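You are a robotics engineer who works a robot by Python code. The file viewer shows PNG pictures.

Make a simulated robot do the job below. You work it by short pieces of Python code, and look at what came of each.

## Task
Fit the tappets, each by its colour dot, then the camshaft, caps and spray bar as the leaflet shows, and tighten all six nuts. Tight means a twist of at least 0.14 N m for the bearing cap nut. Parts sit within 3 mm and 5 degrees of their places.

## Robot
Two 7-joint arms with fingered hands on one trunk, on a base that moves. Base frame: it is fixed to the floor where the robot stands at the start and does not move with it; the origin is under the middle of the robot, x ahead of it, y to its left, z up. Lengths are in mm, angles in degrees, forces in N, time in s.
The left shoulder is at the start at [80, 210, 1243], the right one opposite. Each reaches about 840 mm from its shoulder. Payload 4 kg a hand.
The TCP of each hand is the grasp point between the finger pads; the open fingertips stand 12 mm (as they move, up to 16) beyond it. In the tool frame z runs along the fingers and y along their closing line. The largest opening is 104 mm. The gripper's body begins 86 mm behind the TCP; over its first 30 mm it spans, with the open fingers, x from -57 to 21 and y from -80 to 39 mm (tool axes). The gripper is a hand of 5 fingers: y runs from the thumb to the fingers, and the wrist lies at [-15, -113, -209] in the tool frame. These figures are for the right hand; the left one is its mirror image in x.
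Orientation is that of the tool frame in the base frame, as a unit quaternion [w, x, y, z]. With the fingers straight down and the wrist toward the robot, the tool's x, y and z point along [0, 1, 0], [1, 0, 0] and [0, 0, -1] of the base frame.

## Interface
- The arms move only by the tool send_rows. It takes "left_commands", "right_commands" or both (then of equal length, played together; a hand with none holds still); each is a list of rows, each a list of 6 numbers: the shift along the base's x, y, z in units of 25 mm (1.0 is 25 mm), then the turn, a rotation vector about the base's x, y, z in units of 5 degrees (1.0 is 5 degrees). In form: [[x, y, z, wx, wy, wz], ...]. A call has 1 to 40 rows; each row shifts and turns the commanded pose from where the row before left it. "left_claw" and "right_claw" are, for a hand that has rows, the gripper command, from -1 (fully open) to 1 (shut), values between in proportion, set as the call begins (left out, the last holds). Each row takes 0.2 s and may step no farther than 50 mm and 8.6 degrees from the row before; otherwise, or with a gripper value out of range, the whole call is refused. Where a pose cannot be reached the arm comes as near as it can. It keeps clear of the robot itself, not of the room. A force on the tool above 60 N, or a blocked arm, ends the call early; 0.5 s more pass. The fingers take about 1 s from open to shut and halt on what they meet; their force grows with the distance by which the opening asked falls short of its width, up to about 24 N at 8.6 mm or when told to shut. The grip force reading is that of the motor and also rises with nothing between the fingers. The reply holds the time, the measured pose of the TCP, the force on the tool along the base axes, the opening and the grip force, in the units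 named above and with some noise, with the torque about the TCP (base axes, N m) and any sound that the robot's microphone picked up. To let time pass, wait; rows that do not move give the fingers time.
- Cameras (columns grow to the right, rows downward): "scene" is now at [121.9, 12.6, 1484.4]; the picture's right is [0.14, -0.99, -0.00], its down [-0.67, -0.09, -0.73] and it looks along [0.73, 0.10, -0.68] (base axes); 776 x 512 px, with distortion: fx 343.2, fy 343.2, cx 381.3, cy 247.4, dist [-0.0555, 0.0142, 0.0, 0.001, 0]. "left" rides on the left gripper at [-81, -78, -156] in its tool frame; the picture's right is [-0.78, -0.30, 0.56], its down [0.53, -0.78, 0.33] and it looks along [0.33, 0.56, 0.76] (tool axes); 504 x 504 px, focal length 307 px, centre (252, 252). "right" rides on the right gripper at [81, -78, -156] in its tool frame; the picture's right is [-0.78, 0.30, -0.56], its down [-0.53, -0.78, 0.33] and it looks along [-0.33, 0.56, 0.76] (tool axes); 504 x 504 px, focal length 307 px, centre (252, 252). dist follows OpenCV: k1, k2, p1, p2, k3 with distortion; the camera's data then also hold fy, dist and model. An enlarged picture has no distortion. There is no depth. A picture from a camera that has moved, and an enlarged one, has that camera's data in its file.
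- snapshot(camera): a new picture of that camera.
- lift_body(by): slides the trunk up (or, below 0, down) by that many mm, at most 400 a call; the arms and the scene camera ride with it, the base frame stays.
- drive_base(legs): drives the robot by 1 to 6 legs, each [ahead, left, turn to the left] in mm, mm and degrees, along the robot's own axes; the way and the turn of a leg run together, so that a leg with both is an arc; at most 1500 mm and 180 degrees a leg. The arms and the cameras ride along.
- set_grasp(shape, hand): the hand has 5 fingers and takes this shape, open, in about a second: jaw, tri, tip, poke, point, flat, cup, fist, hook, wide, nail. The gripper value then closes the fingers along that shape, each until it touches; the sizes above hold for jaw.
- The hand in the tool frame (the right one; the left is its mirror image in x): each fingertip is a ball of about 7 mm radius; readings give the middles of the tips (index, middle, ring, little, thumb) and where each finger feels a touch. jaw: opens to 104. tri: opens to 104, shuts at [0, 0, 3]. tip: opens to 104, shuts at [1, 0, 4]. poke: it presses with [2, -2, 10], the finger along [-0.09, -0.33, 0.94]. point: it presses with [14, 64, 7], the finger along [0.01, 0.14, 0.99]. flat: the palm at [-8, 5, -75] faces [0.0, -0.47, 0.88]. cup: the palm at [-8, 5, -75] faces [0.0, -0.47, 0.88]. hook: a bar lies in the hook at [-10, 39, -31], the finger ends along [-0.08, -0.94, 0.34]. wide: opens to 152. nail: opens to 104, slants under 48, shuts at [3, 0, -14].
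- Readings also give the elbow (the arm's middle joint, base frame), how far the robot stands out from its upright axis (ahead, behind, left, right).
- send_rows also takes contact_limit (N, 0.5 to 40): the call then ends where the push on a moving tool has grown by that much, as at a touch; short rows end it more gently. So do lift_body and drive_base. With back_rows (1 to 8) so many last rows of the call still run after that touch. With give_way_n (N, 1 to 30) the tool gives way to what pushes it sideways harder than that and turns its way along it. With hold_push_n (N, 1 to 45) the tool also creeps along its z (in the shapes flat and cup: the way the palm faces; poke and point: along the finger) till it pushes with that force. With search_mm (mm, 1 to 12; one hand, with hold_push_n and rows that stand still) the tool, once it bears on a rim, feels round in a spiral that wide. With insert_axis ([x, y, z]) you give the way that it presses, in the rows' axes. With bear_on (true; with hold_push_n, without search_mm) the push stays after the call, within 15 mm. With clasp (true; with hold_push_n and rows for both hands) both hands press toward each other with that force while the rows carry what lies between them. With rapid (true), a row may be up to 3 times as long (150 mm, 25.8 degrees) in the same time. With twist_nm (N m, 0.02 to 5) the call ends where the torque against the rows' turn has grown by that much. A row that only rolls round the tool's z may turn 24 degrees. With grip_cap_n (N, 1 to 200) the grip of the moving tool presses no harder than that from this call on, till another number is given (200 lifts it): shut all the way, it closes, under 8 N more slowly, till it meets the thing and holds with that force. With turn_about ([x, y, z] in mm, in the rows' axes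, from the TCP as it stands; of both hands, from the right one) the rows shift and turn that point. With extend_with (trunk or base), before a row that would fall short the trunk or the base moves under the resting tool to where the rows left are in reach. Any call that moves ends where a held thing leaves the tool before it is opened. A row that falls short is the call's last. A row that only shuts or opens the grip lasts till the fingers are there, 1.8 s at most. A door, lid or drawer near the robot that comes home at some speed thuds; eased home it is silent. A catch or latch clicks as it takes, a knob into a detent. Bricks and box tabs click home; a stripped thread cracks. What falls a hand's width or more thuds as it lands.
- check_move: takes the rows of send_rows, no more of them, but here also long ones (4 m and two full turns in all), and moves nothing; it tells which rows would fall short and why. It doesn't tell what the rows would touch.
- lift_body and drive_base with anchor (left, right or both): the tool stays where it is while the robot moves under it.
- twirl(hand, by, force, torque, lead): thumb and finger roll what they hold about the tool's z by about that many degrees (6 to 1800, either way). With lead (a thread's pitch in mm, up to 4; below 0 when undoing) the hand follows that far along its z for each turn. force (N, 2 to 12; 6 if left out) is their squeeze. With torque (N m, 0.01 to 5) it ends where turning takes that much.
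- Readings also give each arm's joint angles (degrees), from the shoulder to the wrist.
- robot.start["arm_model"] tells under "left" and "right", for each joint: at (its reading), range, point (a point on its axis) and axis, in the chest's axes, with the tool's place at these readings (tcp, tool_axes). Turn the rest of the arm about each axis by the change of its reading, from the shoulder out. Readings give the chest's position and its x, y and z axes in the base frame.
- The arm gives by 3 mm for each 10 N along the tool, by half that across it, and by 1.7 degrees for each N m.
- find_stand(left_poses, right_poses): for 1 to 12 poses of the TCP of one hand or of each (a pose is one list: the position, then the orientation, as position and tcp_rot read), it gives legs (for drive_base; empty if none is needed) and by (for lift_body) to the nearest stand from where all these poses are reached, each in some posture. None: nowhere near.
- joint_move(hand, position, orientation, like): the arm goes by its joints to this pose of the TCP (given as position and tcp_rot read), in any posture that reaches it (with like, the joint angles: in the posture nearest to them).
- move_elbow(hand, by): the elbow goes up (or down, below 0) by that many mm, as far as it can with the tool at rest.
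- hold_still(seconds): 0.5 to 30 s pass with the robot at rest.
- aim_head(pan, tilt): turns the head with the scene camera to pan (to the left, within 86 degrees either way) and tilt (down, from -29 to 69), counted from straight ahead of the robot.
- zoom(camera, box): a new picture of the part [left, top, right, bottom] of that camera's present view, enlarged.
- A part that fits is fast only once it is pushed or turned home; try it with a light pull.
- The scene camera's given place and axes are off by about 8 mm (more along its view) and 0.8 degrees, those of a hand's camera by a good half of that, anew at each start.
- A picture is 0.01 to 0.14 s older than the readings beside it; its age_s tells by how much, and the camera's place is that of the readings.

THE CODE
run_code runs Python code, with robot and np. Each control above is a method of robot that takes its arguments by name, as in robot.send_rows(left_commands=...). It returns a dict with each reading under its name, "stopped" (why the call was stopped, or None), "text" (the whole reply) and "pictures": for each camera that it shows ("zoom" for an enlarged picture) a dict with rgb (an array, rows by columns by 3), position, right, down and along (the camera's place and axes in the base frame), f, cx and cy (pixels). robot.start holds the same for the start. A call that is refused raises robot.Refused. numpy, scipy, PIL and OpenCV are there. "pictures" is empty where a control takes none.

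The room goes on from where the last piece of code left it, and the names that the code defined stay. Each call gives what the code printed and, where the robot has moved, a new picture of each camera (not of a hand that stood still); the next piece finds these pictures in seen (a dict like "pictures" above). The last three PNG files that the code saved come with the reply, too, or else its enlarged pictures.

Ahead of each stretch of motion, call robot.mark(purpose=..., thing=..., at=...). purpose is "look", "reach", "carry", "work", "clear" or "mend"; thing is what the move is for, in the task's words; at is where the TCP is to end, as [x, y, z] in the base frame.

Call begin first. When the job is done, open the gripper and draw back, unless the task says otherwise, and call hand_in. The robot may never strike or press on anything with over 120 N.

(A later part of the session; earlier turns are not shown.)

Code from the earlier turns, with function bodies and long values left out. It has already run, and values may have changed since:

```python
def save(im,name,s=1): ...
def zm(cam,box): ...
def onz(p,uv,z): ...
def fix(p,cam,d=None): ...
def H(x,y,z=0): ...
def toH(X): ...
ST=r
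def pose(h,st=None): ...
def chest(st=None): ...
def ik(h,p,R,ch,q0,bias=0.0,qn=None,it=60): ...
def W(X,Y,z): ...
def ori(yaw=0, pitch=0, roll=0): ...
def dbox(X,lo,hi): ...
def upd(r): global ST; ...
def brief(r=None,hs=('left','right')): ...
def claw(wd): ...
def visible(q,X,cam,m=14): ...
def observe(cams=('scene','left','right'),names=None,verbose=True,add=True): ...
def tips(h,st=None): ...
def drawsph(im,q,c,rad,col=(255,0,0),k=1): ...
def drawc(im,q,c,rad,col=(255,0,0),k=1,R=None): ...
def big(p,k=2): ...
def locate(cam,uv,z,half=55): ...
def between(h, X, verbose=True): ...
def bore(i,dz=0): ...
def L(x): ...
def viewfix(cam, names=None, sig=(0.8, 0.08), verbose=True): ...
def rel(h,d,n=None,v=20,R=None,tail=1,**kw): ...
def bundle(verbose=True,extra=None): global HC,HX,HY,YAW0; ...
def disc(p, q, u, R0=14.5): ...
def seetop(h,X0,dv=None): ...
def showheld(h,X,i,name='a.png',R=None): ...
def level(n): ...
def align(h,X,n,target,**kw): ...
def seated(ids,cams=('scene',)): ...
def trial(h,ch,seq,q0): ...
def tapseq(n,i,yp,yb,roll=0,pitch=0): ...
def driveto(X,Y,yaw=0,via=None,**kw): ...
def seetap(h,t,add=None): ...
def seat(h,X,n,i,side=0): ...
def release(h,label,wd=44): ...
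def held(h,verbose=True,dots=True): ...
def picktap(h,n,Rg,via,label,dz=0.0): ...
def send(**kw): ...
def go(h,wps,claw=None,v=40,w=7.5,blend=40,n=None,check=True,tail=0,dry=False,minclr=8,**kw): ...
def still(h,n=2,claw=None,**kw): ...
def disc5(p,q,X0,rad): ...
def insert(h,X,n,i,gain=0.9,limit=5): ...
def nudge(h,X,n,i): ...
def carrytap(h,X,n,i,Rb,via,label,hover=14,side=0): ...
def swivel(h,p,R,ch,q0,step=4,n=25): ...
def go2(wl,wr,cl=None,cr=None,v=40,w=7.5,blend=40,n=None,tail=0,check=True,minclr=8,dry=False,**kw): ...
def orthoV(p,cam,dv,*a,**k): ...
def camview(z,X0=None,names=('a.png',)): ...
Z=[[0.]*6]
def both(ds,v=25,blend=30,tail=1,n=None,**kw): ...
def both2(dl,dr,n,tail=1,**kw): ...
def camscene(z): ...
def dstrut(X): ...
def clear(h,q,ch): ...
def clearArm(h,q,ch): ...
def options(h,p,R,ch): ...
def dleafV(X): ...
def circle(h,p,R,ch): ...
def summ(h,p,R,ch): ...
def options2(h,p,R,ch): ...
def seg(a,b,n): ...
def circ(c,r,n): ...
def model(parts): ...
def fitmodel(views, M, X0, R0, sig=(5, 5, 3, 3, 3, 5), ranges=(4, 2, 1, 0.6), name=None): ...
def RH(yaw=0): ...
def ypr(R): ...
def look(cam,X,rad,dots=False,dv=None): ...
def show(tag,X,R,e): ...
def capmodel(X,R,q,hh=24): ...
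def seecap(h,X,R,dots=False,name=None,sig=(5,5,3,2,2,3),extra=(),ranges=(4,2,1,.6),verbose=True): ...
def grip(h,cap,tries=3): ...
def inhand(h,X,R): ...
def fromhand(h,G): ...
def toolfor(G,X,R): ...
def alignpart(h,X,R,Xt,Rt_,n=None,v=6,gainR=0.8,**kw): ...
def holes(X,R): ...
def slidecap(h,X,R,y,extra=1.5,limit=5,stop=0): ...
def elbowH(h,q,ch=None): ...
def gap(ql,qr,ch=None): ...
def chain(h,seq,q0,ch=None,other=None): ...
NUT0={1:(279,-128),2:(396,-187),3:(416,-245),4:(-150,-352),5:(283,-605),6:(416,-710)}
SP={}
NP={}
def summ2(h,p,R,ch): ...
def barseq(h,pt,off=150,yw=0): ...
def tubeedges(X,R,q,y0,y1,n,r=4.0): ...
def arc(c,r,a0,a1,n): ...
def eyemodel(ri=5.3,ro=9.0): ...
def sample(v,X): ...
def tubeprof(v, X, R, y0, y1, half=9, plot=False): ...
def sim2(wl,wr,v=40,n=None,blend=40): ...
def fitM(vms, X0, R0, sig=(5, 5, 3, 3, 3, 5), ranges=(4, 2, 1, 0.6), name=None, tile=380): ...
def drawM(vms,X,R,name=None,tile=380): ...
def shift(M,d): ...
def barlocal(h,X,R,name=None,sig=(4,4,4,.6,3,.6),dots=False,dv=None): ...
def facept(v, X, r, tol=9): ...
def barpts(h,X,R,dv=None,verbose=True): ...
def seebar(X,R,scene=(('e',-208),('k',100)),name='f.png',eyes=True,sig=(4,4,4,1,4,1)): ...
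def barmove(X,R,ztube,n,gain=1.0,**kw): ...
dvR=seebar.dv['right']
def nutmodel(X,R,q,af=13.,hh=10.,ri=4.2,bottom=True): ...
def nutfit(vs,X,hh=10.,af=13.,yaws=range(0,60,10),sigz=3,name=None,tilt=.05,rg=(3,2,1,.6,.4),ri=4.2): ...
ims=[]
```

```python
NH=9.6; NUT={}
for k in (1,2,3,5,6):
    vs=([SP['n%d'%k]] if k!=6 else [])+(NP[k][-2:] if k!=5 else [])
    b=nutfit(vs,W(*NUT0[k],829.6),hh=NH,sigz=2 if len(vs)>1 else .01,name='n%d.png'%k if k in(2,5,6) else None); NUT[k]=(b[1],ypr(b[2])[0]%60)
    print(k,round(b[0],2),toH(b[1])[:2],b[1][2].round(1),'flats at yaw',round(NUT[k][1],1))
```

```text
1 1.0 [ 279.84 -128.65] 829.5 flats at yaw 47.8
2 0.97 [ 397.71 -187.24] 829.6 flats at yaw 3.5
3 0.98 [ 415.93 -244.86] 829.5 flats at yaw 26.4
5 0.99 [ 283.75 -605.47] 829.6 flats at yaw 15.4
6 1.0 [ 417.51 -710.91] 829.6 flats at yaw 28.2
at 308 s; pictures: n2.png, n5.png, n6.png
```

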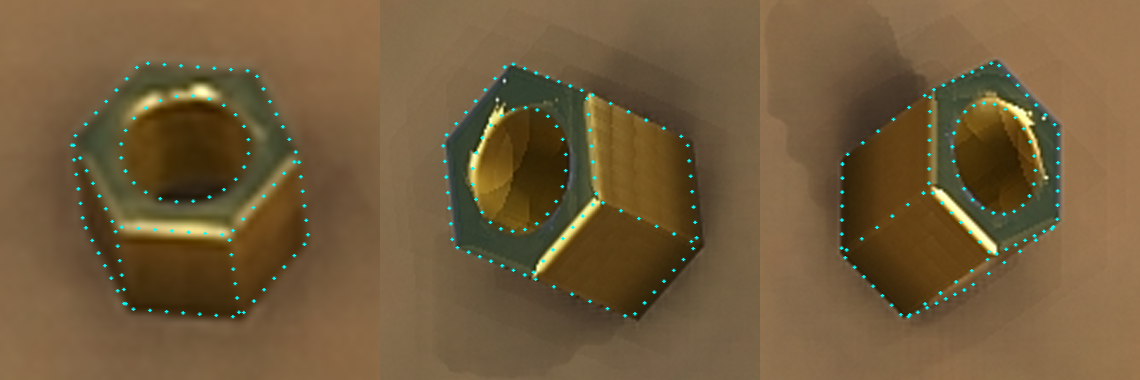

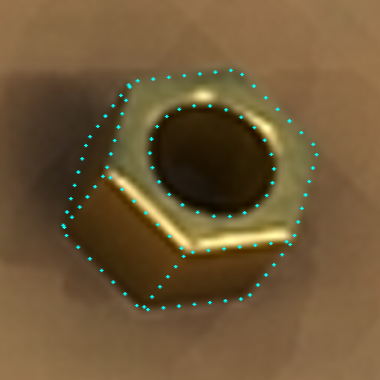

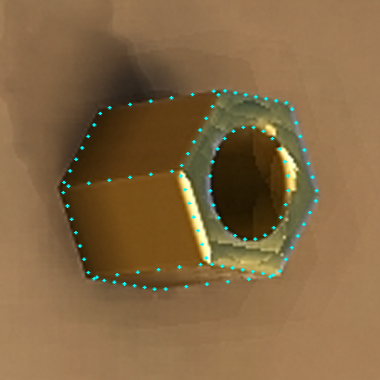

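```python
ch=chest(); ZP=819.6+11.5
pl,Rl=pose('left'); pr_,Rr=pose('right')
for park,yw in (((-20,330,1080),20),((-60,400,1080),45),((-100,430,1060),70),((-40,450,1100),45)):
    ql=chain('left',[('park',[(pl+Rl.apply([0,0,-40]),Rl),(W(*park),ori(yw))])],ST['left_joint angles'])
    out=[]
    for x in (19,73):
        for y_ in (110,90,60,30):
            q,e=ik('right',W(x,0,985),ori(y_),ch,[-42,64,-90,47,67,-35,7]); out.append(gap(ql,q)[0])
    print('   gaps',out)
def nutseq(k,yw,via_out,via_in,stud,ys):
    X=NUT[k][0]; R=ori(yw); Rs=ori(ys)
    return [('out',via_out),('hover',[(np.array([*X[:2],900]),R)]),('pick',[(np.array([*X[:2],ZP]),R)]),('up',[(np.array([*X[:2],930]),R)]),('in',via_in),('over',[(W(*stud,1010),Rs)]),('down',[(W(*stud,977),Rs)])]
for y5 in (75.4,135.4):
    print('N5',y5)
    q=chain('right',[('lift',[(pr_+Rr.apply([0,0,-40]),Rr),(W(90,-160,1040),ori(0,-20))])]+nutseq(5,y5,[(W(230,-230,1040),ori(20,-10)),(W(300,-560,1020),ori(y5))],[(W(300,-500,1030),ori(y5)),(W(230,-150,1045),ori(90))],(19,0),90),ST['right_joint angles'])
for y6 in (28.2,-31.8):
    print('N6',y6)
    chain('right',[('lift',[(W(25,0,1040),ori(90))])]+nutseq(6,y6,[(W(230,-200,1040),ori(70)),(W(370,-620,1000),ori(y6))],[(W(350,-550,1020),ori(y6)),(W(230,-150,1045),ori(70))],(73,0),90),q)
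```

```text
park [93, 42, -2, 71, 36, -97, -60] 0.0 (45, 'palm-studs', 0) arm 160 [-136.   36. 1154.] 
   gaps [72, 38, -11, -42, 112, 76, 29, 12]
park [93, 47, 0, 63, 26, -83, -45] 0.0 (45, 'palm-studs', 0) arm 174 [-137.   56. 1171.] 
   gaps [85, 55, 8, -31, 123, 90, 43, 18]
park [93, 45, 1, 62, 13, -73, -24] 0.0 (45, 'palm-studs', 0) arm 168 [-136.   48. 1164.] 
   gaps [80, 48, 0, -37, 118, 84, 36, 14]
park [91, 58, 0, 46, 26, -78, -45] 0.0 (45, 'palm-studs', 0) arm 205 [-130.   94. 1214.] 
   gaps [115, 88, 50, 12, 146, 115, 75, 43]
N5 75.4
lift [-27, 76, -96, 75, 61, -85, 105] 0.1 (39, 'palm-studs', 0) arm 116 [ 136. -458. 1320.] 
out [51, 74, -103, 72, 114, -54, -68] 0.2 (82, 'palm-leaflet', 1) arm 132 [  30. -809. 1313.] 
hover [52, 60, -105, 55, 114, -53, -88] 0.0 (72, 'fore-leaflet', 4) arm 73 [  10. -790. 1245.] 
pick [44, 52, -100, 38, 117, -53, -101] 0.0 (29, 'fore-leaflet', 3) arm 31 [  22. -752. 1209.] 
up [54, 63, -105, 60, 113, -54, -84] 0.1 (39, 'fore-leaflet', 0) arm 87 [   6. -801. 1259.] 
in [-10, 78, -101, 58, 104, -41, -32] 0.0 (90, 'cam-leaflet', 0) arm 121 [ 160. -542. 1332.] 
over [-44, 80, -113, 54, 84, -29, 16] 0.0 (70, 'palm-studs', 8) arm 132 [  95. -380. 1346.] 
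down [-46, 76, -113, 50, 84, -26, 14] 0.0 (37, 'palm-studs', 0) arm 102 [  85. -375. 1326.] 
N5 135.4
lift [-27, 76, -96, 75, 61, -85, 105] 0.1 (39, 'palm-studs', 0) arm 116 [ 136. -458. 1320.] 
out [26, 74, -96, 39, 115, -95, -125] 0.1 (29, 'wrist-wall', 20) arm 29 [ 115. -717. 1310.] 
hover [19, 62, -97, 14, 113, -91, -145] 0.1 (31, 'wrist-wall', 0) arm 46 [ 110. -678. 1252.] 
pick [2, 55, -93, 3, 117, -93, -162] 195.0 (45, 'wrist-wall', 0) arm 64 [ 111. -601. 1220.] 
up [25, 65, -98, 25, 112, -92, -139] 201.1 (45, 'wrist-wall', 1) arm 47 [ 103. -706. 1267.] 
in [-10, 77, -99, 58, 103, -42, -32] 0.0 (33, 'wrist-wall', 3) arm 123 [ 158. -542. 1326.] 
over [-44, 79, -111, 54, 82, -30, 16] 0.0 (70, 'palm-studs', 8) arm 132 [  94. -380. 1340.] 
down [-45, 75, -111, 50, 82, -27, 14] 0.0 (37, 'palm-studs', 0) arm 102 [  88. -379. 1320.] 
N6 28.2
lift [-42, 82, -109, 57, 84, -33, 15] 0.0 (58, 'palm-studs', 0) arm 161 [ 103. -387. 1355.] 
out [48, 84, -121, 71, 102, -22, -12] 0.1 (39, 'fing-wall', 19) arm 111 [  51. -806. 1370.] 
hover [38, 61, -96, 25, 120, -37, -64] 0.1 (-8, 'fing-wall', 5) arm 67 [  59. -750. 1247.] 
pick [22, 55, -78, 3, 128, -42, -88] 83.9 (-15, 'fing-wall', 3) arm 64 [  83. -682. 1215.] 
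up [42, 64, -96, 34, 112, -38, -55] 71.2 (-20, 'fing-wall', 0) arm 65 [  51. -768. 1261.] 
in [-10, 83, -109, 67, 83, -33, 13] 0.2 (-1, 'fing-wall', 0) arm 133 [ 164. -540. 1361.] 
over [-41, 75, -103, 47, 89, -33, -2] 0.0 (70, 'palm-studs', 6) arm 129 [ 101. -397. 1317.] 
down [-43, 71, -102, 42, 90, -31, -6] 0.0 (37, 'palm-studs', 0) arm 97 [  90. -392. 1297.] 
N6 -31.8
lift [-42, 82, -109, 57, 84, -33, 15] 0.0 (58, 'palm-studs', 0) arm 161 [ 103. -387. 1355.] 
out [39, 79, -115, 79, 41, -60, 95] 0.1 (59, 'fing-wall', 22) arm 103 [  82. -773. 1342.] 
hover [35, 67, -118, 46, 45, -37, 81] 0.0 (11, 'fing-wall', 5) arm 55 [  83. -747. 1282.] 
pick [26, 57, -117, 26, 47, -27, 77] 0.1 (11, 'fing-wall', 0) arm 59 [  87. -701. 1235.] 
up [38, 71, -118, 52, 46, -41, 81] 0.1 (11, 'fing-wall', 0) arm 56 [  79. -763. 1302.] 
in [-11, 85, -112, 67, 85, -31, 13] 0.1 (18, 'fing-wall', 0) arm 132 [ 164. -535. 1372.] 
over [-41, 76, -105, 47, 92, -32, -2] 0.0 (70, 'palm-studs', 6) arm 130 [ 102. -395. 1323.] 
down [-43, 72, -105, 42, 93, -30, -6] 0.0 (37, 'palm-studs', 0) arm 96 [  91. -391. 1303.]
at 308 s; pictures: none, as the robot has not moved
```

```python
qs=fix(robot.snapshot(camera='scene')['pictures']['scene'],'scene')
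print('other leaflet foot',toH(onz(qs,(53,225),821)),toH(onz(qs,(91,175),821)),'top',toH(onz(qs,(3,116),1087)))
ql=chain('left',[('park',[(pl+Rl.apply([0,0,-40]),Rl),(W(-30,430,1100),ori(45))])],ST['left_joint angles'])
def lseq(k,yw,start,stud,ys):
    X=NUT[k][0]; x,y=toH(X)[:2]
    return [('lift',[(W(start[0],start[1],1050),ori(start[2]))])]+nutseq(k,yw,[(W(180,(start[1]+y)/2+30,1050),ori((start[2]+yw)/2)),(W(x-10,y+10,980),ori(yw))],[(W(x-30,y+20,1020),ori(yw)),(W(stud[0]+60,stud[1],1040),ori(ys))],stud,ys)
print('N1 -> left rear'); q=chain('left',lseq(1,-12.2,(-30,430,45),(73,208),75),ql)
print('N2 -> left front'); q=chain('left',lseq(2,3.5,(73,208,75),(19,208),75),q)
print('N3 -> right rear'); q=chain('left',lseq(3,-33.6,(19,208,75),(73,-208),-60),q)
print('N4'); 
for yw in (-150,-120,-90,-60):
    chain('left',[('lift',[(W(73,-208,1050),ori(-60))]),('a',[(W(-100,-220,1020),ori((yw-60)/2)),(W(-150,-340,930),ori(yw))]),('pick',[(W(-150,-352,ZP),ori(yw))])],q)
```

```text
other leaflet foot [233.66 639.76 -84.01] [417.11 630.01 -84.01] top [370.41 613.19 181.99]
park [90, 54, -1, 54, 25, -80, -42] 0.0 (44, 'palm-studs', 0) arm 189 [-126.   81. 1198.] 
N1 -> left rear
lift [90, 51, 0, 50, 26, -74, -45] 0.1 (178, 'elbow-studs', 2) arm 179 [-126.   71. 1186.] 
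out [43, 8, -32, 99, 18, -71, -22] 0.0 (94, 'fore-studs', 17) arm 94 [-117. -125. 1091.] 
hover [42, 6, -33, 85, 18, -55, -25] 0.0 (66, 'fore-studs', 3) arm 67 [-124. -132. 1090.] 
pick [41, 7, -34, 71, 22, -43, -30] 0.0 (21, 'fore-studs', 3) arm 23 [-120. -128. 1091.] 
up [42, 7, -33, 90, 17, -61, -23] 0.0 (34, 'fore-studs', 0) arm 78 [-121. -129. 1091.] 
in [60, 18, -12, 98, -13, -83, 26] 0.2 (84, 'fore-studs', 0) arm 91 [ -94.  -84. 1099.] 
over [66, 9, -9, 103, -10, -76, 17] 0.1 (70, 'palm-studs', 3) arm 104 [-120. -124. 1091.] 
down [67, 6, -9, 99, -10, -70, 18] 0.0 (37, 'palm-studs', 0) arm 97 [-127. -138. 1090.] 
N2 -> left front
lift [67, 13, -9, 107, -9, -84, 17] 0.0 (49, 'palm-studs', 0) arm 100 [-112. -104. 1094.] 
out [24, 30, -39, 75, 6, -64, 21] 0.0 (36, 'fing-wall', 14) arm 77 [  -8.  -84. 1123.] 
hover [20, 30, -40, 60, 4, -49, 25] 0.0 (26, 'fing-wall', 3) arm 76 [  -3.  -93. 1123.] 
pick [15, 31, -40, 44, 3, -36, 29] 0.0 (26, 'fing-wall', 0) arm 64 [   6. -103. 1125.] 
up [21, 30, -40, 65, 5, -55, 24] 0.0 (26, 'fing-wall', 0) arm 77 [  -5.  -90. 1123.] 
in [68, 12, -12, 105, -9, -82, 18] 0.0 (32, 'fing-wall', 0) arm 102 [-115. -108. 1093.] 
over [75, 4, -7, 108, -4, -75, 8] 0.2 (70, 'palm-studs', 3) arm 112 [-130. -148. 1090.] 
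down [75, 1, -7, 103, -5, -68, 8] 0.0 (37, 'palm-studs', 0) arm 94 [-135. -163. 1090.] 
N3 -> right rear
lift [75, 8, -7, 112, -4, -84, 7] 0.0 (45, 'palm-studs', 0) arm 108 [-125. -128. 1091.] 
out [22, 39, -41, 63, 38, -59, -22] 0.0 (2, 'fing-wall', 17) arm 75 [  32.  -73. 1148.] 
hover [15, 40, -41, 45, 42, -45, -28] 0.0 (-8, 'fing-wall', 3) arm 63 [  44.  -92. 1151.] 
pick [8, 42, -38, 25, 55, -32, -43] 0.1 (-8, 'fing-wall', 0) arm 65 [  58. -114. 1157.] 
up [18, 40, -43, 52, 41, -49, -24] 0.1 (-8, 'fing-wall', 0) arm 64 [  41.  -83. 1151.] 
in [62, -4, -47, 120, 34, -104, -62] 0.0 (-2, 'fing-wall', 0) arm 131 [-158. -173. 1092.] 
over [63, -24, -34, 126, 25, -104, -84] 0.0 (39, 'fing-leaflet', 3) arm 120 [-202. -266. 1123.] 
down [62, -27, -31, 121, 24, -99, -90] 0.1 (37, 'palm-studs', 0) arm 99 [-210. -278. 1131.] 
N4
lift [64, -19, -39, 131, 27, -111, -76] 0.0 (33, 'fing-leaflet', 2) arm 138 [-190. -245. 1112.] 
a [-6, -29, -33, 112, 19, -101, -111] 6.3 (30, 'fing-leaflet', 0) arm 68 [-286. -120. 1136.] 
pick [-4, -25, -32, 91, 21, -85, -118] 0.0 (19, 'wrist-leaflet', 3) arm 17 [-269. -127. 1126.] 
lift [64, -19, -39, 131, 27, -111, -76] 0.0 (33, 'fing-leaflet', 2) arm 138 [-190. -245. 1112.] 
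a [24, -55, -28, 118, 8, -88, -124] 3.4 (29, 'fing-leaflet', 0) arm 99 [-367. -242. 1233.] 
pick [27, -46, -26, 96, 12, -76, -129] 0.0 (44, 'palm-leaflet', 3) arm 49 [-337. -243. 1195.] 
lift [64, -19, -39, 131, 27, -111, -76] 0.0 (33, 'fing-leaflet', 2) arm 138 [-190. -245. 1112.] 
a [16, -65, -19, 121, 23, -63, -108] 34.9 (30, 'fing-leaflet', 0) arm 127 [-400. -217. 1281.] 
pick [18, -53, -18, 99, 28, -54, -114] 0.0 (32, 'fing-leaflet', 3) arm 76 [-370. -218. 1225.] 
lift [64, -19, -39, 131, 27, -111, -76] 0.0 (33, 'fing-leaflet', 2) arm 138 [-190. -245. 1112.] 
a [93, -65, 18, 120, 29, -83, -171] 142.4 (30, 'fing-leaflet', 0) arm 157 [-111. -429. 1281.] 
pick [85, -64, 12, 97, 28, -71, -171] 118.5 (25, 'fing-leaflet', 3) arm 113 [-152. -427. 1277.]
at 308 s; pictures: none, as the robot has not moved
```

```python
pl,Rl=pose('left'); pr_,Rr=pose('right')
X5=NUT[5][0]; Y5=75.4
wl=[(pl+Rl.apply([0,0,-40]),Rl),(W(50,210,1050),ori(8,-18)),(W(-30,430,1100),ori(45))]
wr=[(pr_+Rr.apply([0,0,-40]),Rr),(W(100,-160,1040),ori(0,-20)),(W(230,-230,1040),ori(20,-10)),(W(300,-560,1010),ori(Y5)),(np.array([*X5[:2],885]),ori(Y5))]
q=sim2(wl,wr,v=42,blend=25); go2(wl,wr,v=42,blend=25,dry=True)
robot.mark(purpose='reach',thing='first nut',at=L([*X5[:2],ZP]))
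go2(wl,wr,v=42,blend=25); brief()
upd(robot.set_grasp(shape='tip',hand='right')); brief(hs=['right']); print(ST['right_fingertips'])
```

```text
19 [((63, 'upper', 'wrist'), 0), ((37, 'palm-studs'), 0), ((45, 'palm-studs'), 0)] [ 90.  54.  -0.  54.  25. -80. -42.] [  50.   58. -105.   52.  115.  -52.  -91.]
19 every row is in reach {'left': (array([ 90.,  54.,  -0.,  54.,  25., -80., -42.]), np.float64(0.1), (37, 'palm-studs', 0)), 'right': (array([  50.,   58., -105.,   52.,  115.,  -52.,  -91.]), np.float64(0.1), (44, 'palm-studs', 0))}
t=311.9 stop=None
left H(-30.2,429.8,1102.5) ypr(44.9,-0.4,0.1) F[0.6, -0.4, 0.2] T[-0.01, -0.03, -0.03] w=18.8 g=0.1 elb(-123,82,1199) q[90, 54, 0, 54, 25, -81, -42] clr(189, 'elbow-studs')
right H(283.8,-603.9,883.9) ypr(75.4,0.1,0.2) F[-0.2, -1.0, 0.5] T[0.01, 0.03, 0.03] w=19.9 g=0.0 elb(12,-782,1232) q[51, 58, -104, 52, 114, -53, -90] clr(62, 'fore-leaflet')
chest H(-209,-358,1390)
{"left joints allow a turn about the tool's z of": [40.0, -130.0], "right joints allow a turn about the tool's z of": [30.0, -60.0]}
t=312.8 stop=None
right H(283.8,-603.8,884.2) ypr(75.4,0.1,0.2) F[0.0, 0.3, -1.3] T[-0.01, -0.01, 0.0] w=98.6 g=0.2 elb(11,-781,1233) q[51, 58, -104, 52, 114, -52, -90] clr(61, 'fore-leaflet')
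chest H(-209,-358,1390)
[[1.7, 58.4, 1.9], [-9.4, -2.9, -44.7], [-25.1, -7.3, -54.7], [-36.2, -8.0, -61.9], [0.1, -59.0, 2.0]]
at 313 s; pictures: scene, right, left
```

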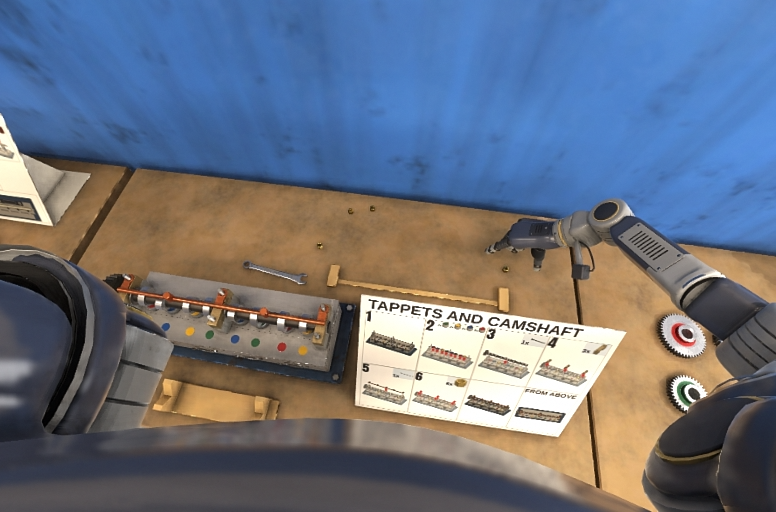

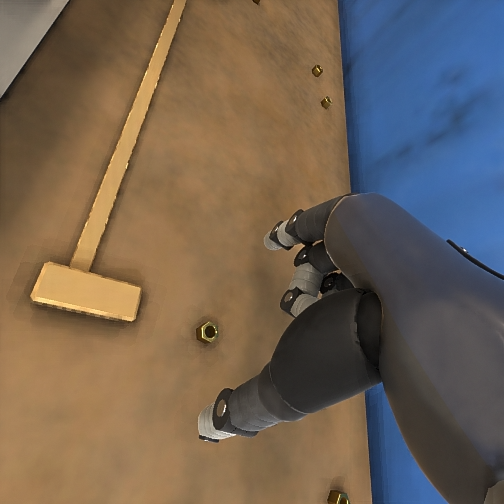

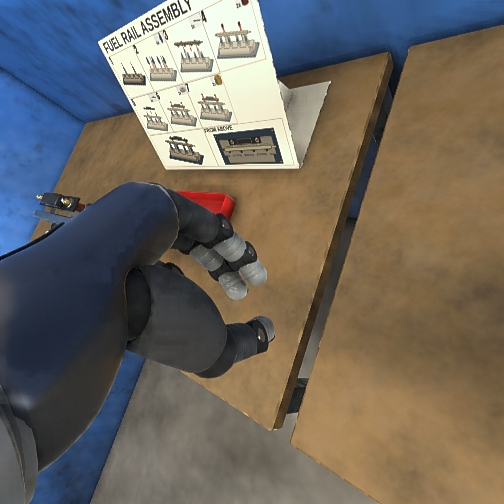

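```python
dvs=viewfix('scene')
a=zm('scene',[110,262,240,348]); b=zm('scene',[215,272,345,358])
save(np.concatenate([a['rgb'],b['rgb']],1),'a.png',1.2)
SV={}
for x in (19,73):
    for y in (208,0,-208):
        v=look('scene',H(x,y,79.5),14,dv=dvs); SV[x,y]=v
        Xs,_,e=fitM([(*v,circ((0,0,0),3.0,24))],H(x,y,79.5),RH(0),sig=(3,3,.01,.01,.01,.01),ranges=(1.2,.8,.5,.3)); print((x,y),toH(Xs).round(2),e)
drawM([(*SV[x,y],shift(model([circ((0,0,0),3.0,24),circ((0,0,-19.5 if x==19 else -15.5),4,24)]),(x,y,79.5))) for x in (19,73) for y in (208,0,-208)],H(0,0,0),RH(0),'b.png',tile=266)
def seenut(h,X,yaw,name='f.png',sigz=.01,dv=None,extra=(),tilt=.05,R=None,sig=None):
    vs=[look(h,X-[0,0,4],14,dv=dv)]+list(extra); R=RH(yaw) if R is None else R
    for rr in ((3,2,1,.6,.4),(1,.6,.4)):
        vms=[(*v,nutmodel(X,R,v[1],13,NH)) for v in vs]
        X,R,e=fitM(vms,X,R,sig=sig or (5,5,sigz,tilt,tilt,10),ranges=rr)
    if name: drawM(vms,X,R,name,tile=600)
    pp,Rt=pose(h); show('nut',X,R,e); print('   in tool',Rt.inv().apply(X-pp).round(2)); return X,R
X,R=seenut('right',NUT[5][0],NUT[5][1])
```

```text
scene view [-0.22 -0.06  0.23  0.01  0.02  0.02] ['d3', 'd4', 'd5', 'd6', 'd7', 'd8']
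(19, 208) [ 19.  208.   79.5] ['0/24']
(19, 0) [19.24 -0.09 79.5 ] ['24/24']
(19, -208) [  19.06 -208.     79.5 ] ['24/24']
(73, 208) [ 73.26 207.84  79.5 ] ['24/24']
(73, 0) [73.18 -0.16 79.5 ] ['24/24']
(73, -208) [  73.09 -207.97   79.5 ] ['24/24']
nut [ 281.92 -605.74  829.6 ] ypr [15.55  0.    0.  ] ['111/111']
   in tool [ 1.1  -2.46 54.6 ]
at 313 s; pictures: a.png, b.png, f.png
```

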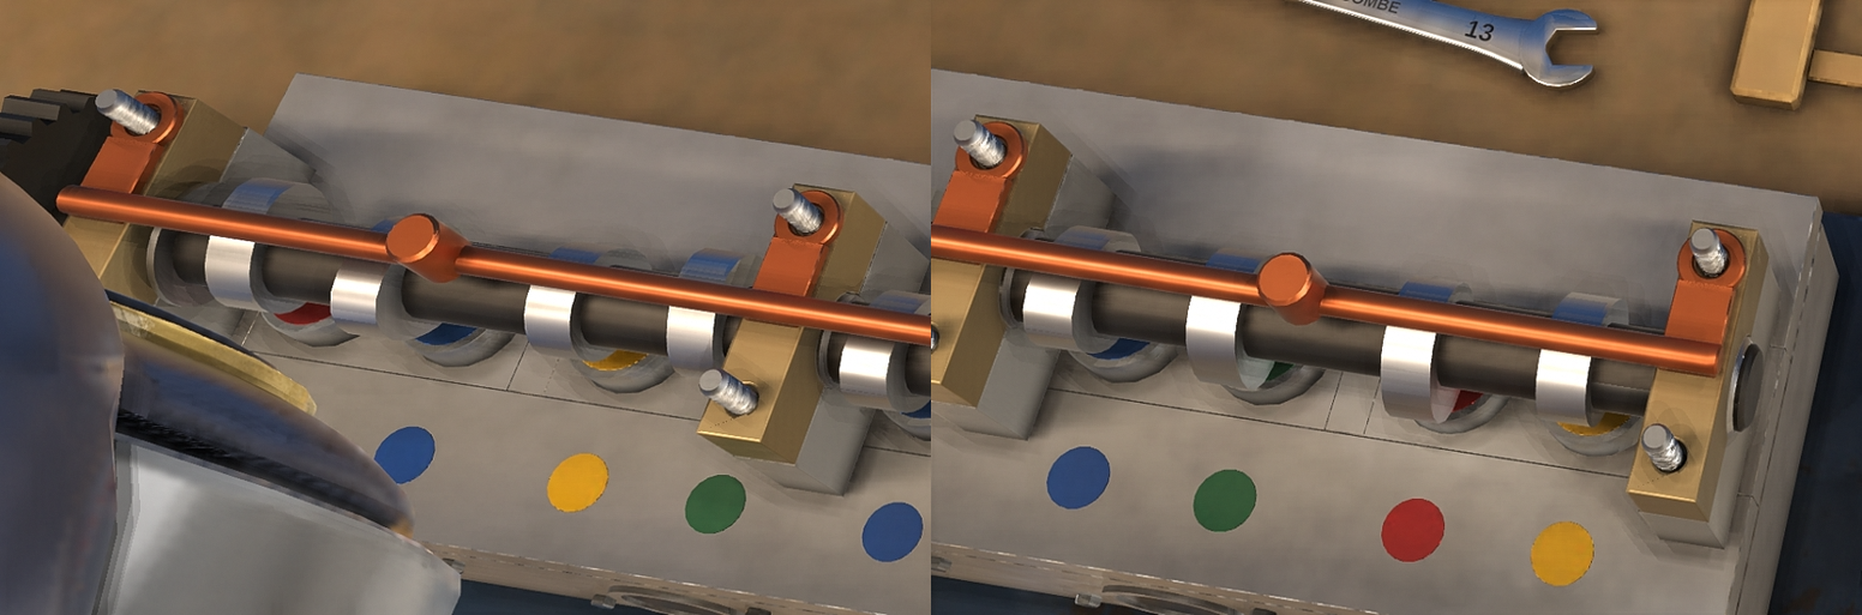

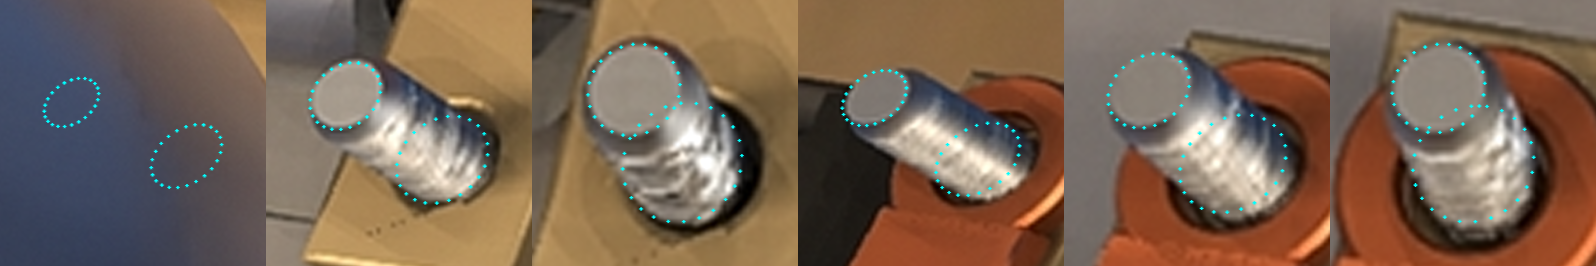

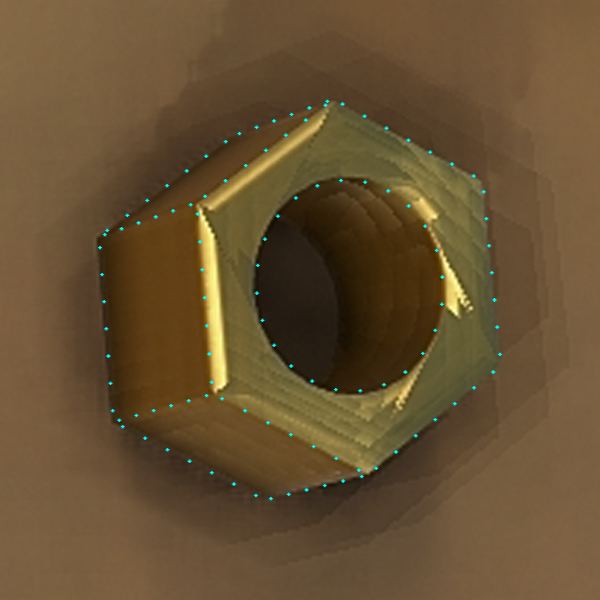

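```python
Rg=ori(ypr(R)[0]+60)
tg=X-Rg.apply([0.8,0,0]); tg[2]=819.6+10
go('right',[(tg+[0,0,8],Rg),(tg,Rg)],claw=claw(24),v=9,blend=4,contact_limit=2.5)
brief(hs=['right']); print(ST['right_fingertips'])
X,R=seenut('right',X,ypr(R)[0])
```

```text
t=315.9 stop=stopped in row 8 (right hand): the force on the tool changed by as much as was asked; the commanded pose now lies on the row's line, as far along as the tool got
right H(283.1,-606.4,832.4) ypr(75.2,0.1,-0.2) F[0.3, 0.0, 0.8] T[-0.01, 0.03, 0.01] w=23.1 g=0.1 elb(18,-754,1208) q[44, 52, -101, 39, 117, -52, -101] clr(29, 'fore-leaflet')
chest H(-209,-359,1391)
{'right_touch': [None, None, None, None, [4.2, -23.1, 11.6]], "right joints allow a turn about the tool's z of": [40.0, -30.0], 'stopped in row 8 (right hand)': "the force on the tool changed by as much as was asked; the commanded pose now lies on the row's line, as far along as the tool got"}
[[-0.3, 19.8, 3.4], [-8.8, -4.5, -47.2], [-25.4, -7.2, -55.7], [-36.2, -8.0, -61.9], [0.4, -20.0, 2.9]]
nut [ 283.64 -606.57  829.6 ] ypr [15.24 -0.   -0.  ] ['109/111']
   in tool [-0.51 -0.05  2.8 ]
at 316 s; pictures: scene, right, f.png
```

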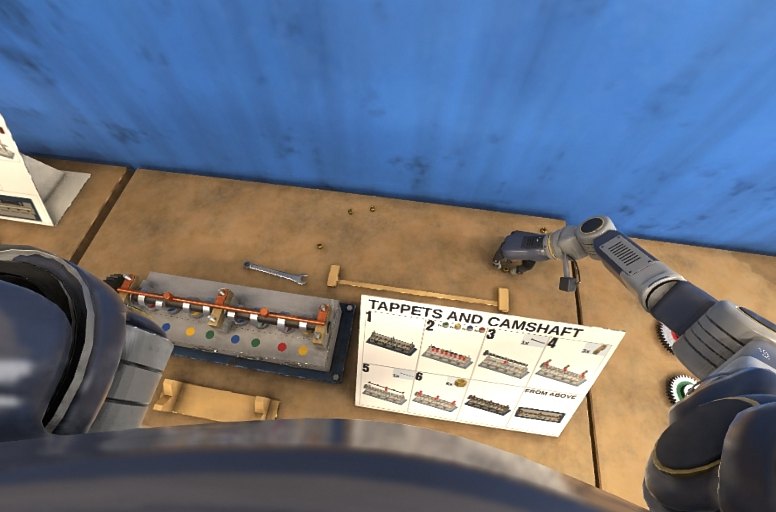

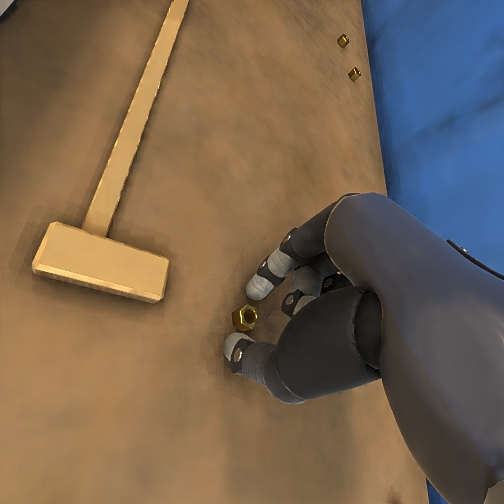

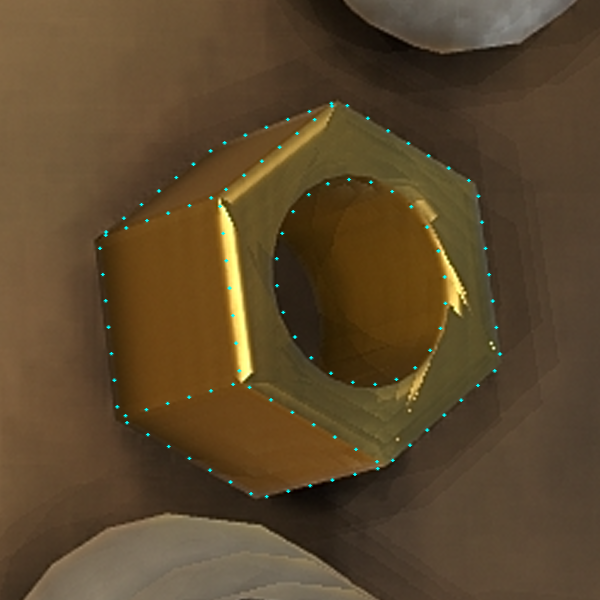

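```python
send(right_commands=[[0,0,-0.7/25,0,0,0]]+Z,right_claw=1,grip_cap_n=8)
brief(hs=['right']); print(ST['right_fingertips'])
X,R=seenut('right',X,ypr(R)[0])
p,q=look('right',X,35); save(p['rgb'],'a.png',1.6)
```

```text
t=317.0 stop=None
right H(284.3,-606.6,832.1) ypr(75.2,0.1,-0.2) F[-0.9, -1.2, 4.0] T[-0.04, 0.03, 0.03] w=9.6 g=7.3 elb(22,-755,1209) q[44, 52, -100, 38, 117, -52, -101] clr(29, 'fore-leaflet')
chest H(-209,-359,1391)
{'right_touch': [[1.3, 7.5, 5.0], None, None, None, [2.2, -10.3, 5.6]], "right joints allow a turn about the tool's z of": [40.0, -30.0]}
[[0.5, 11.1, 4.7], [-8.7, -2.9, -49.1], [-24.9, -6.6, -58.0], [-35.7, -8.3, -64.1], [0.5, -12.8, 2.6]]
nut [ 284.16 -607.19  829.6 ] ypr [15.82 -0.   -0.  ] ['76/111']
   in tool [-0.03 -0.56  2.5 ]
at 317 s; pictures: scene, right, f.png, a.png
```

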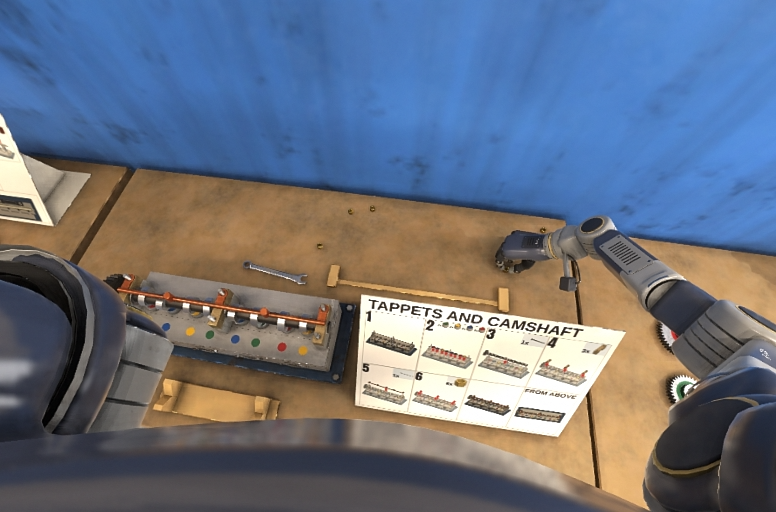

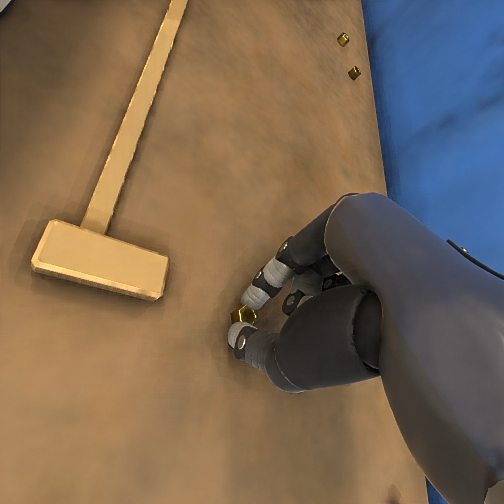

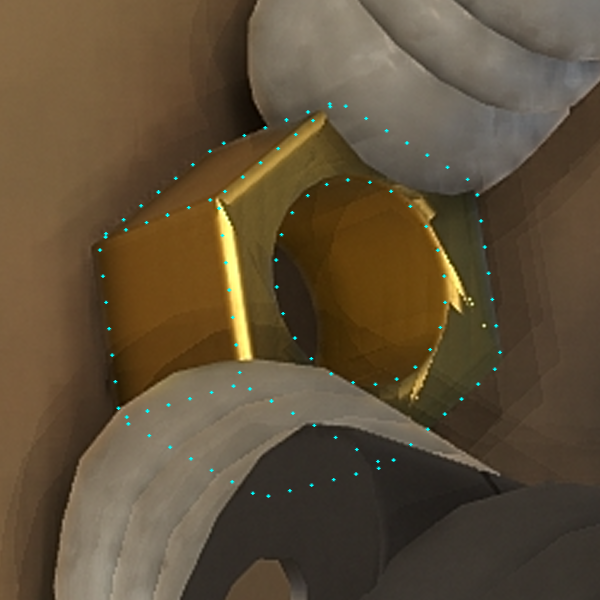

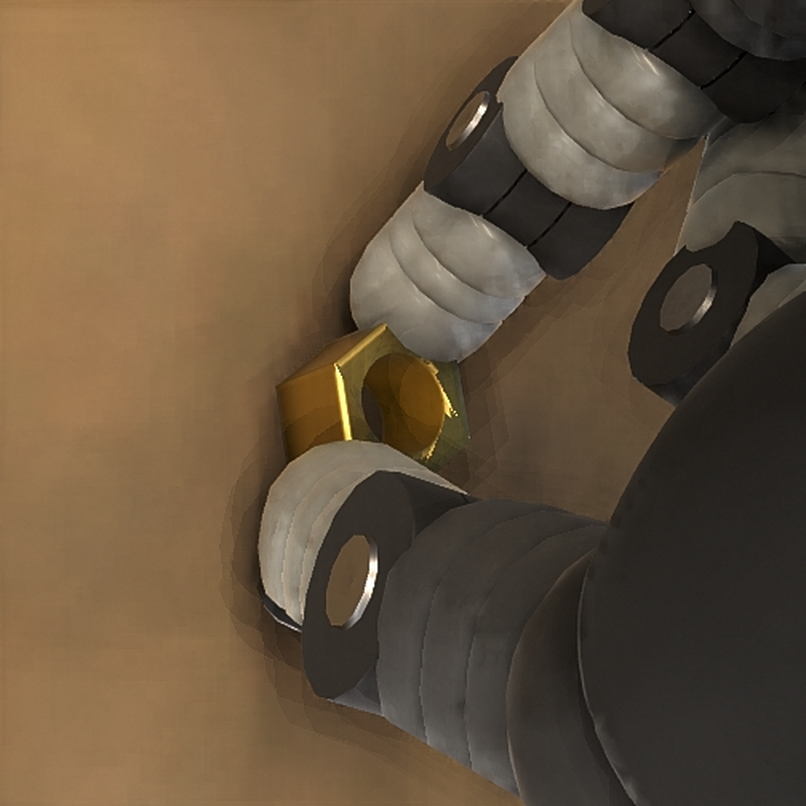

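```python
def unoccl(h,q,X,R,M,rt=9.3,ri_=7.3):
    P,T=M; Xw=X+R.apply(P); pp,Rt=pose(h); f=np.array(ST[h+'_fingertips']); keep=np.ones(len(P),bool); o=q['position']
    for tip,d,r_ in ((f[4],(0,-.6,-.8),rt),(f[0],(0,.6,-.8),ri_)):
        for s in (0,6,12,18):
            c=pp+Rt.apply(tip+s*np.array(d)); v=Xw-o; t=np.clip(((c-o)@v.T)/(v*v).sum(1),0,1)
            keep&=np.linalg.norm(o+t[:,None]*v-c,axis=1)>r_+(1 if s>6 else 0)
    return P[keep],T[keep]
def heldnut(h,X,R,dv=None,name='f.png',sig=(3,3,1,4,4,6),extra=(),verbose=True,rg=(2,1,.6,.4)):
    vs=[look(h,X-[0,0,4],15,dv=dv)]+list(extra)
    for rr in (rg,(1,.6,.4)):
        vms=[(*v,unoccl(h,v[1],X,R,nutmodel(X,R,v[1],13,NH))) for v in vs]
        X,R,e=fitM(vms,X,R,sig=sig,ranges=rr)
    if name: drawM(vms,X,R,name,tile=600)
    pp,Rt=pose(h)
    if verbose: show('nut',X,R,e); print('   in tool',Rt.inv().apply(X-pp).round(2),'axis in tool',Rt.inv().apply(R.apply([0,0,-1])).round(3))
    return X,R
G=inhand('right',X,R)
robot.mark(purpose='carry',thing='first nut to the front stud of the middle cap',at=L(W(19,0,995)))
rel('right',[0,0,32],n=4,tail=1); brief(hs=['right']); print(ST['right_fingertips'])
X,R=heldnut('right',*fromhand('right',G))
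```

```text
t=318.7 stop=None
right H(285.0,-607.1,863.3) ypr(75.2,0.3,-0.2) F[0.2, 0.3, -1.0] T[0.02, -0.03, -0.01] w=9.1 g=7.6 elb(14,-771,1223) q[49, 55, -102, 47, 114, -53, -95] clr(47, 'fore-leaflet')
chest H(-209,-359,1391)
{'right_touch': [[0.8, 6.4, 3.6], None, None, None, [1.8, -7.0, 3.4]], "right joints allow a turn about the tool's z of": [30.0, -50.0]}
[[0.5, 11.1, 4.7], [-9.8, -2.0, -59.2], [-24.5, -5.6, -65.5], [-36.5, -4.9, -70.1], [0.0, -12.0, 2.9]]
nut [ 282.27 -606.98  860.62] ypr [18.3  -0.1   0.99] ['48/53']
   in tool [ 2.67 -0.58  2.67] axis in tool [0.01 0.01 1.  ]
at 319 s; pictures: scene, right, f.png
```

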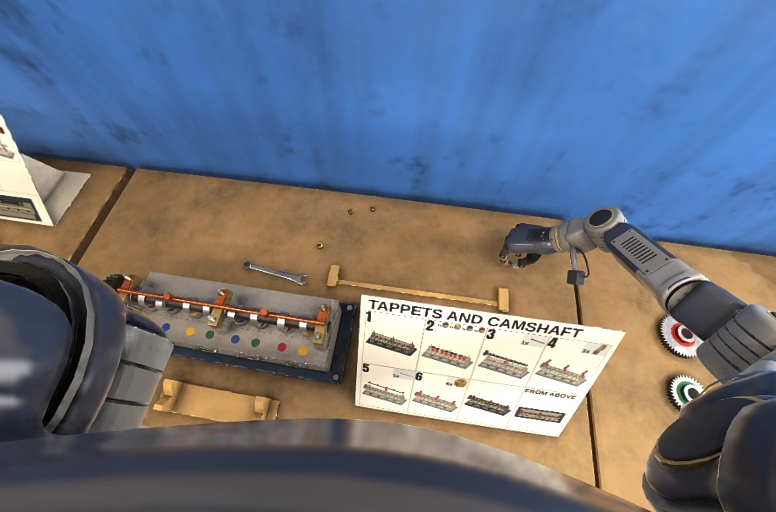

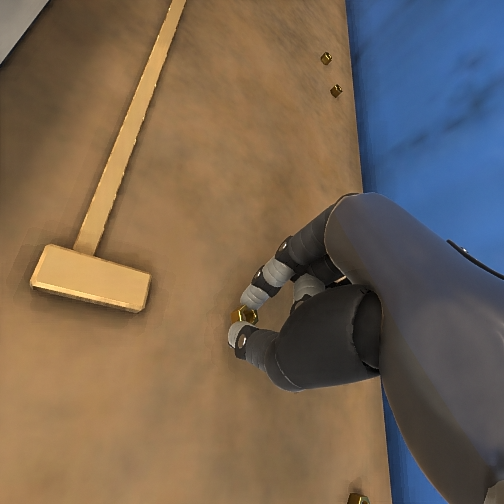

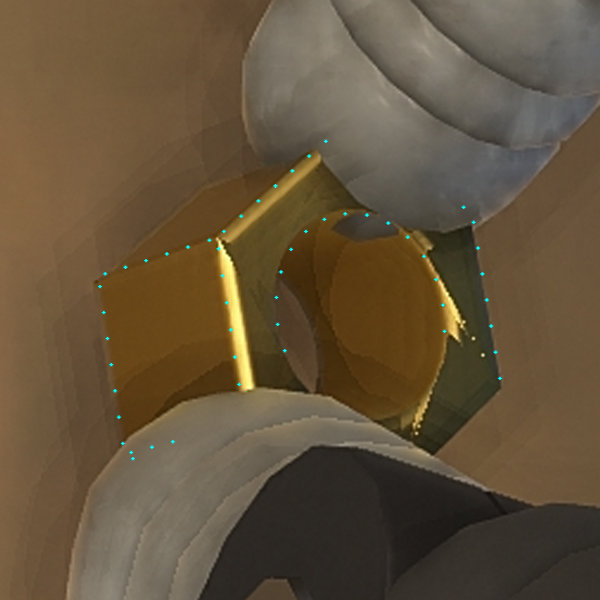

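```python
G=(np.array([0.5,-0.6,2.6]),inhand('right',X,R)[1])
def overstud(G,stud,ys,gapz=8):
    Rs=ori(ys); return H(*stud,79.5+gapz+10)-Rs.apply(G[0]),Rs
tp,Rs=overstud(G,(19,0),90)
pp,Rt=pose('right')
wps=[(pp+[5,10,70],Rt),(W(300,-480,1025),Rt),(W(230,-150,1045),ori(88)),(W(50,-10,1040),Rs),(tp,Rs)]
go('right',wps,dry=True); go('right',wps,v=42,tail=1); brief()
X,R=fromhand('right',G); dv=viewfix('right')
X,R=heldnut('right',X,R,dv=dv,rg=(3,2,1,.6,.4))
dvs=viewfix('scene'); p,q=look('scene',X,14,dv=dvs); save(p['rgb'],'a.png',1.5)
p,q=look('right',X,40,dv=dv); im=big(p,2)
for zz in (60,70,79.5): drawc(im,q,H(19,0,zz),4 if zz<79 else 3,(255,0,0),2)
save(im,'b.png')
```

```text
23 every row is in reach (array([ -44.,   79., -112.,   53.,   84.,  -29.,   16.]), np.float64(0.1), (60, 'fore-leaflet', 0))
t=323.7 stop=None
left H(-30.7,429.5,1101.8) ypr(44.8,-0.4,0.1) F[0.1, -0.4, 0.2] T[-0.02, 0.02, -0.01] w=18.8 g=0.0 elb(-125,81,1201) q[90, 54, 0, 54, 25, -81, -42] clr(189, 'elbow-studs')
right H(20.4,1.9,1003.2) ypr(89.9,-0.2,-0.2) F[0.1, 0.0, -0.6] T[0.02, -0.02, -0.02] w=9.3 g=8.1 elb(94,-378,1338) q[-45, 78, -113, 53, 83, -29, 16] clr(62, 'palm-studs')
chest H(-209,-357,1393)
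{'right_touch': [[0.9, 7.2, 3.5], None, None, None, [0.9, -5.9, 3.2]], "right joints allow a turn about the tool's z of": [0.0, 0.0]}
right view [-0.97 -0.02 -0.33  0.04  0.01  0.06] ['d1', 'd2', 'd3', 'd4', 'd5', 'd6']
nut [  18.16    1.98 1001.96] ypr [30.53  5.59 -3.69] ['50/55']
   in tool [2.23 0.04 1.23] axis in tool [ 0.06 -0.1   0.99]
scene view [-0.18  0.    0.27  0.01  0.02  0.03] ['d4', 'd5', 'd6', 'd7', 'd8']
at 324 s; pictures: scene, right, f.png, a.png, b.png
```

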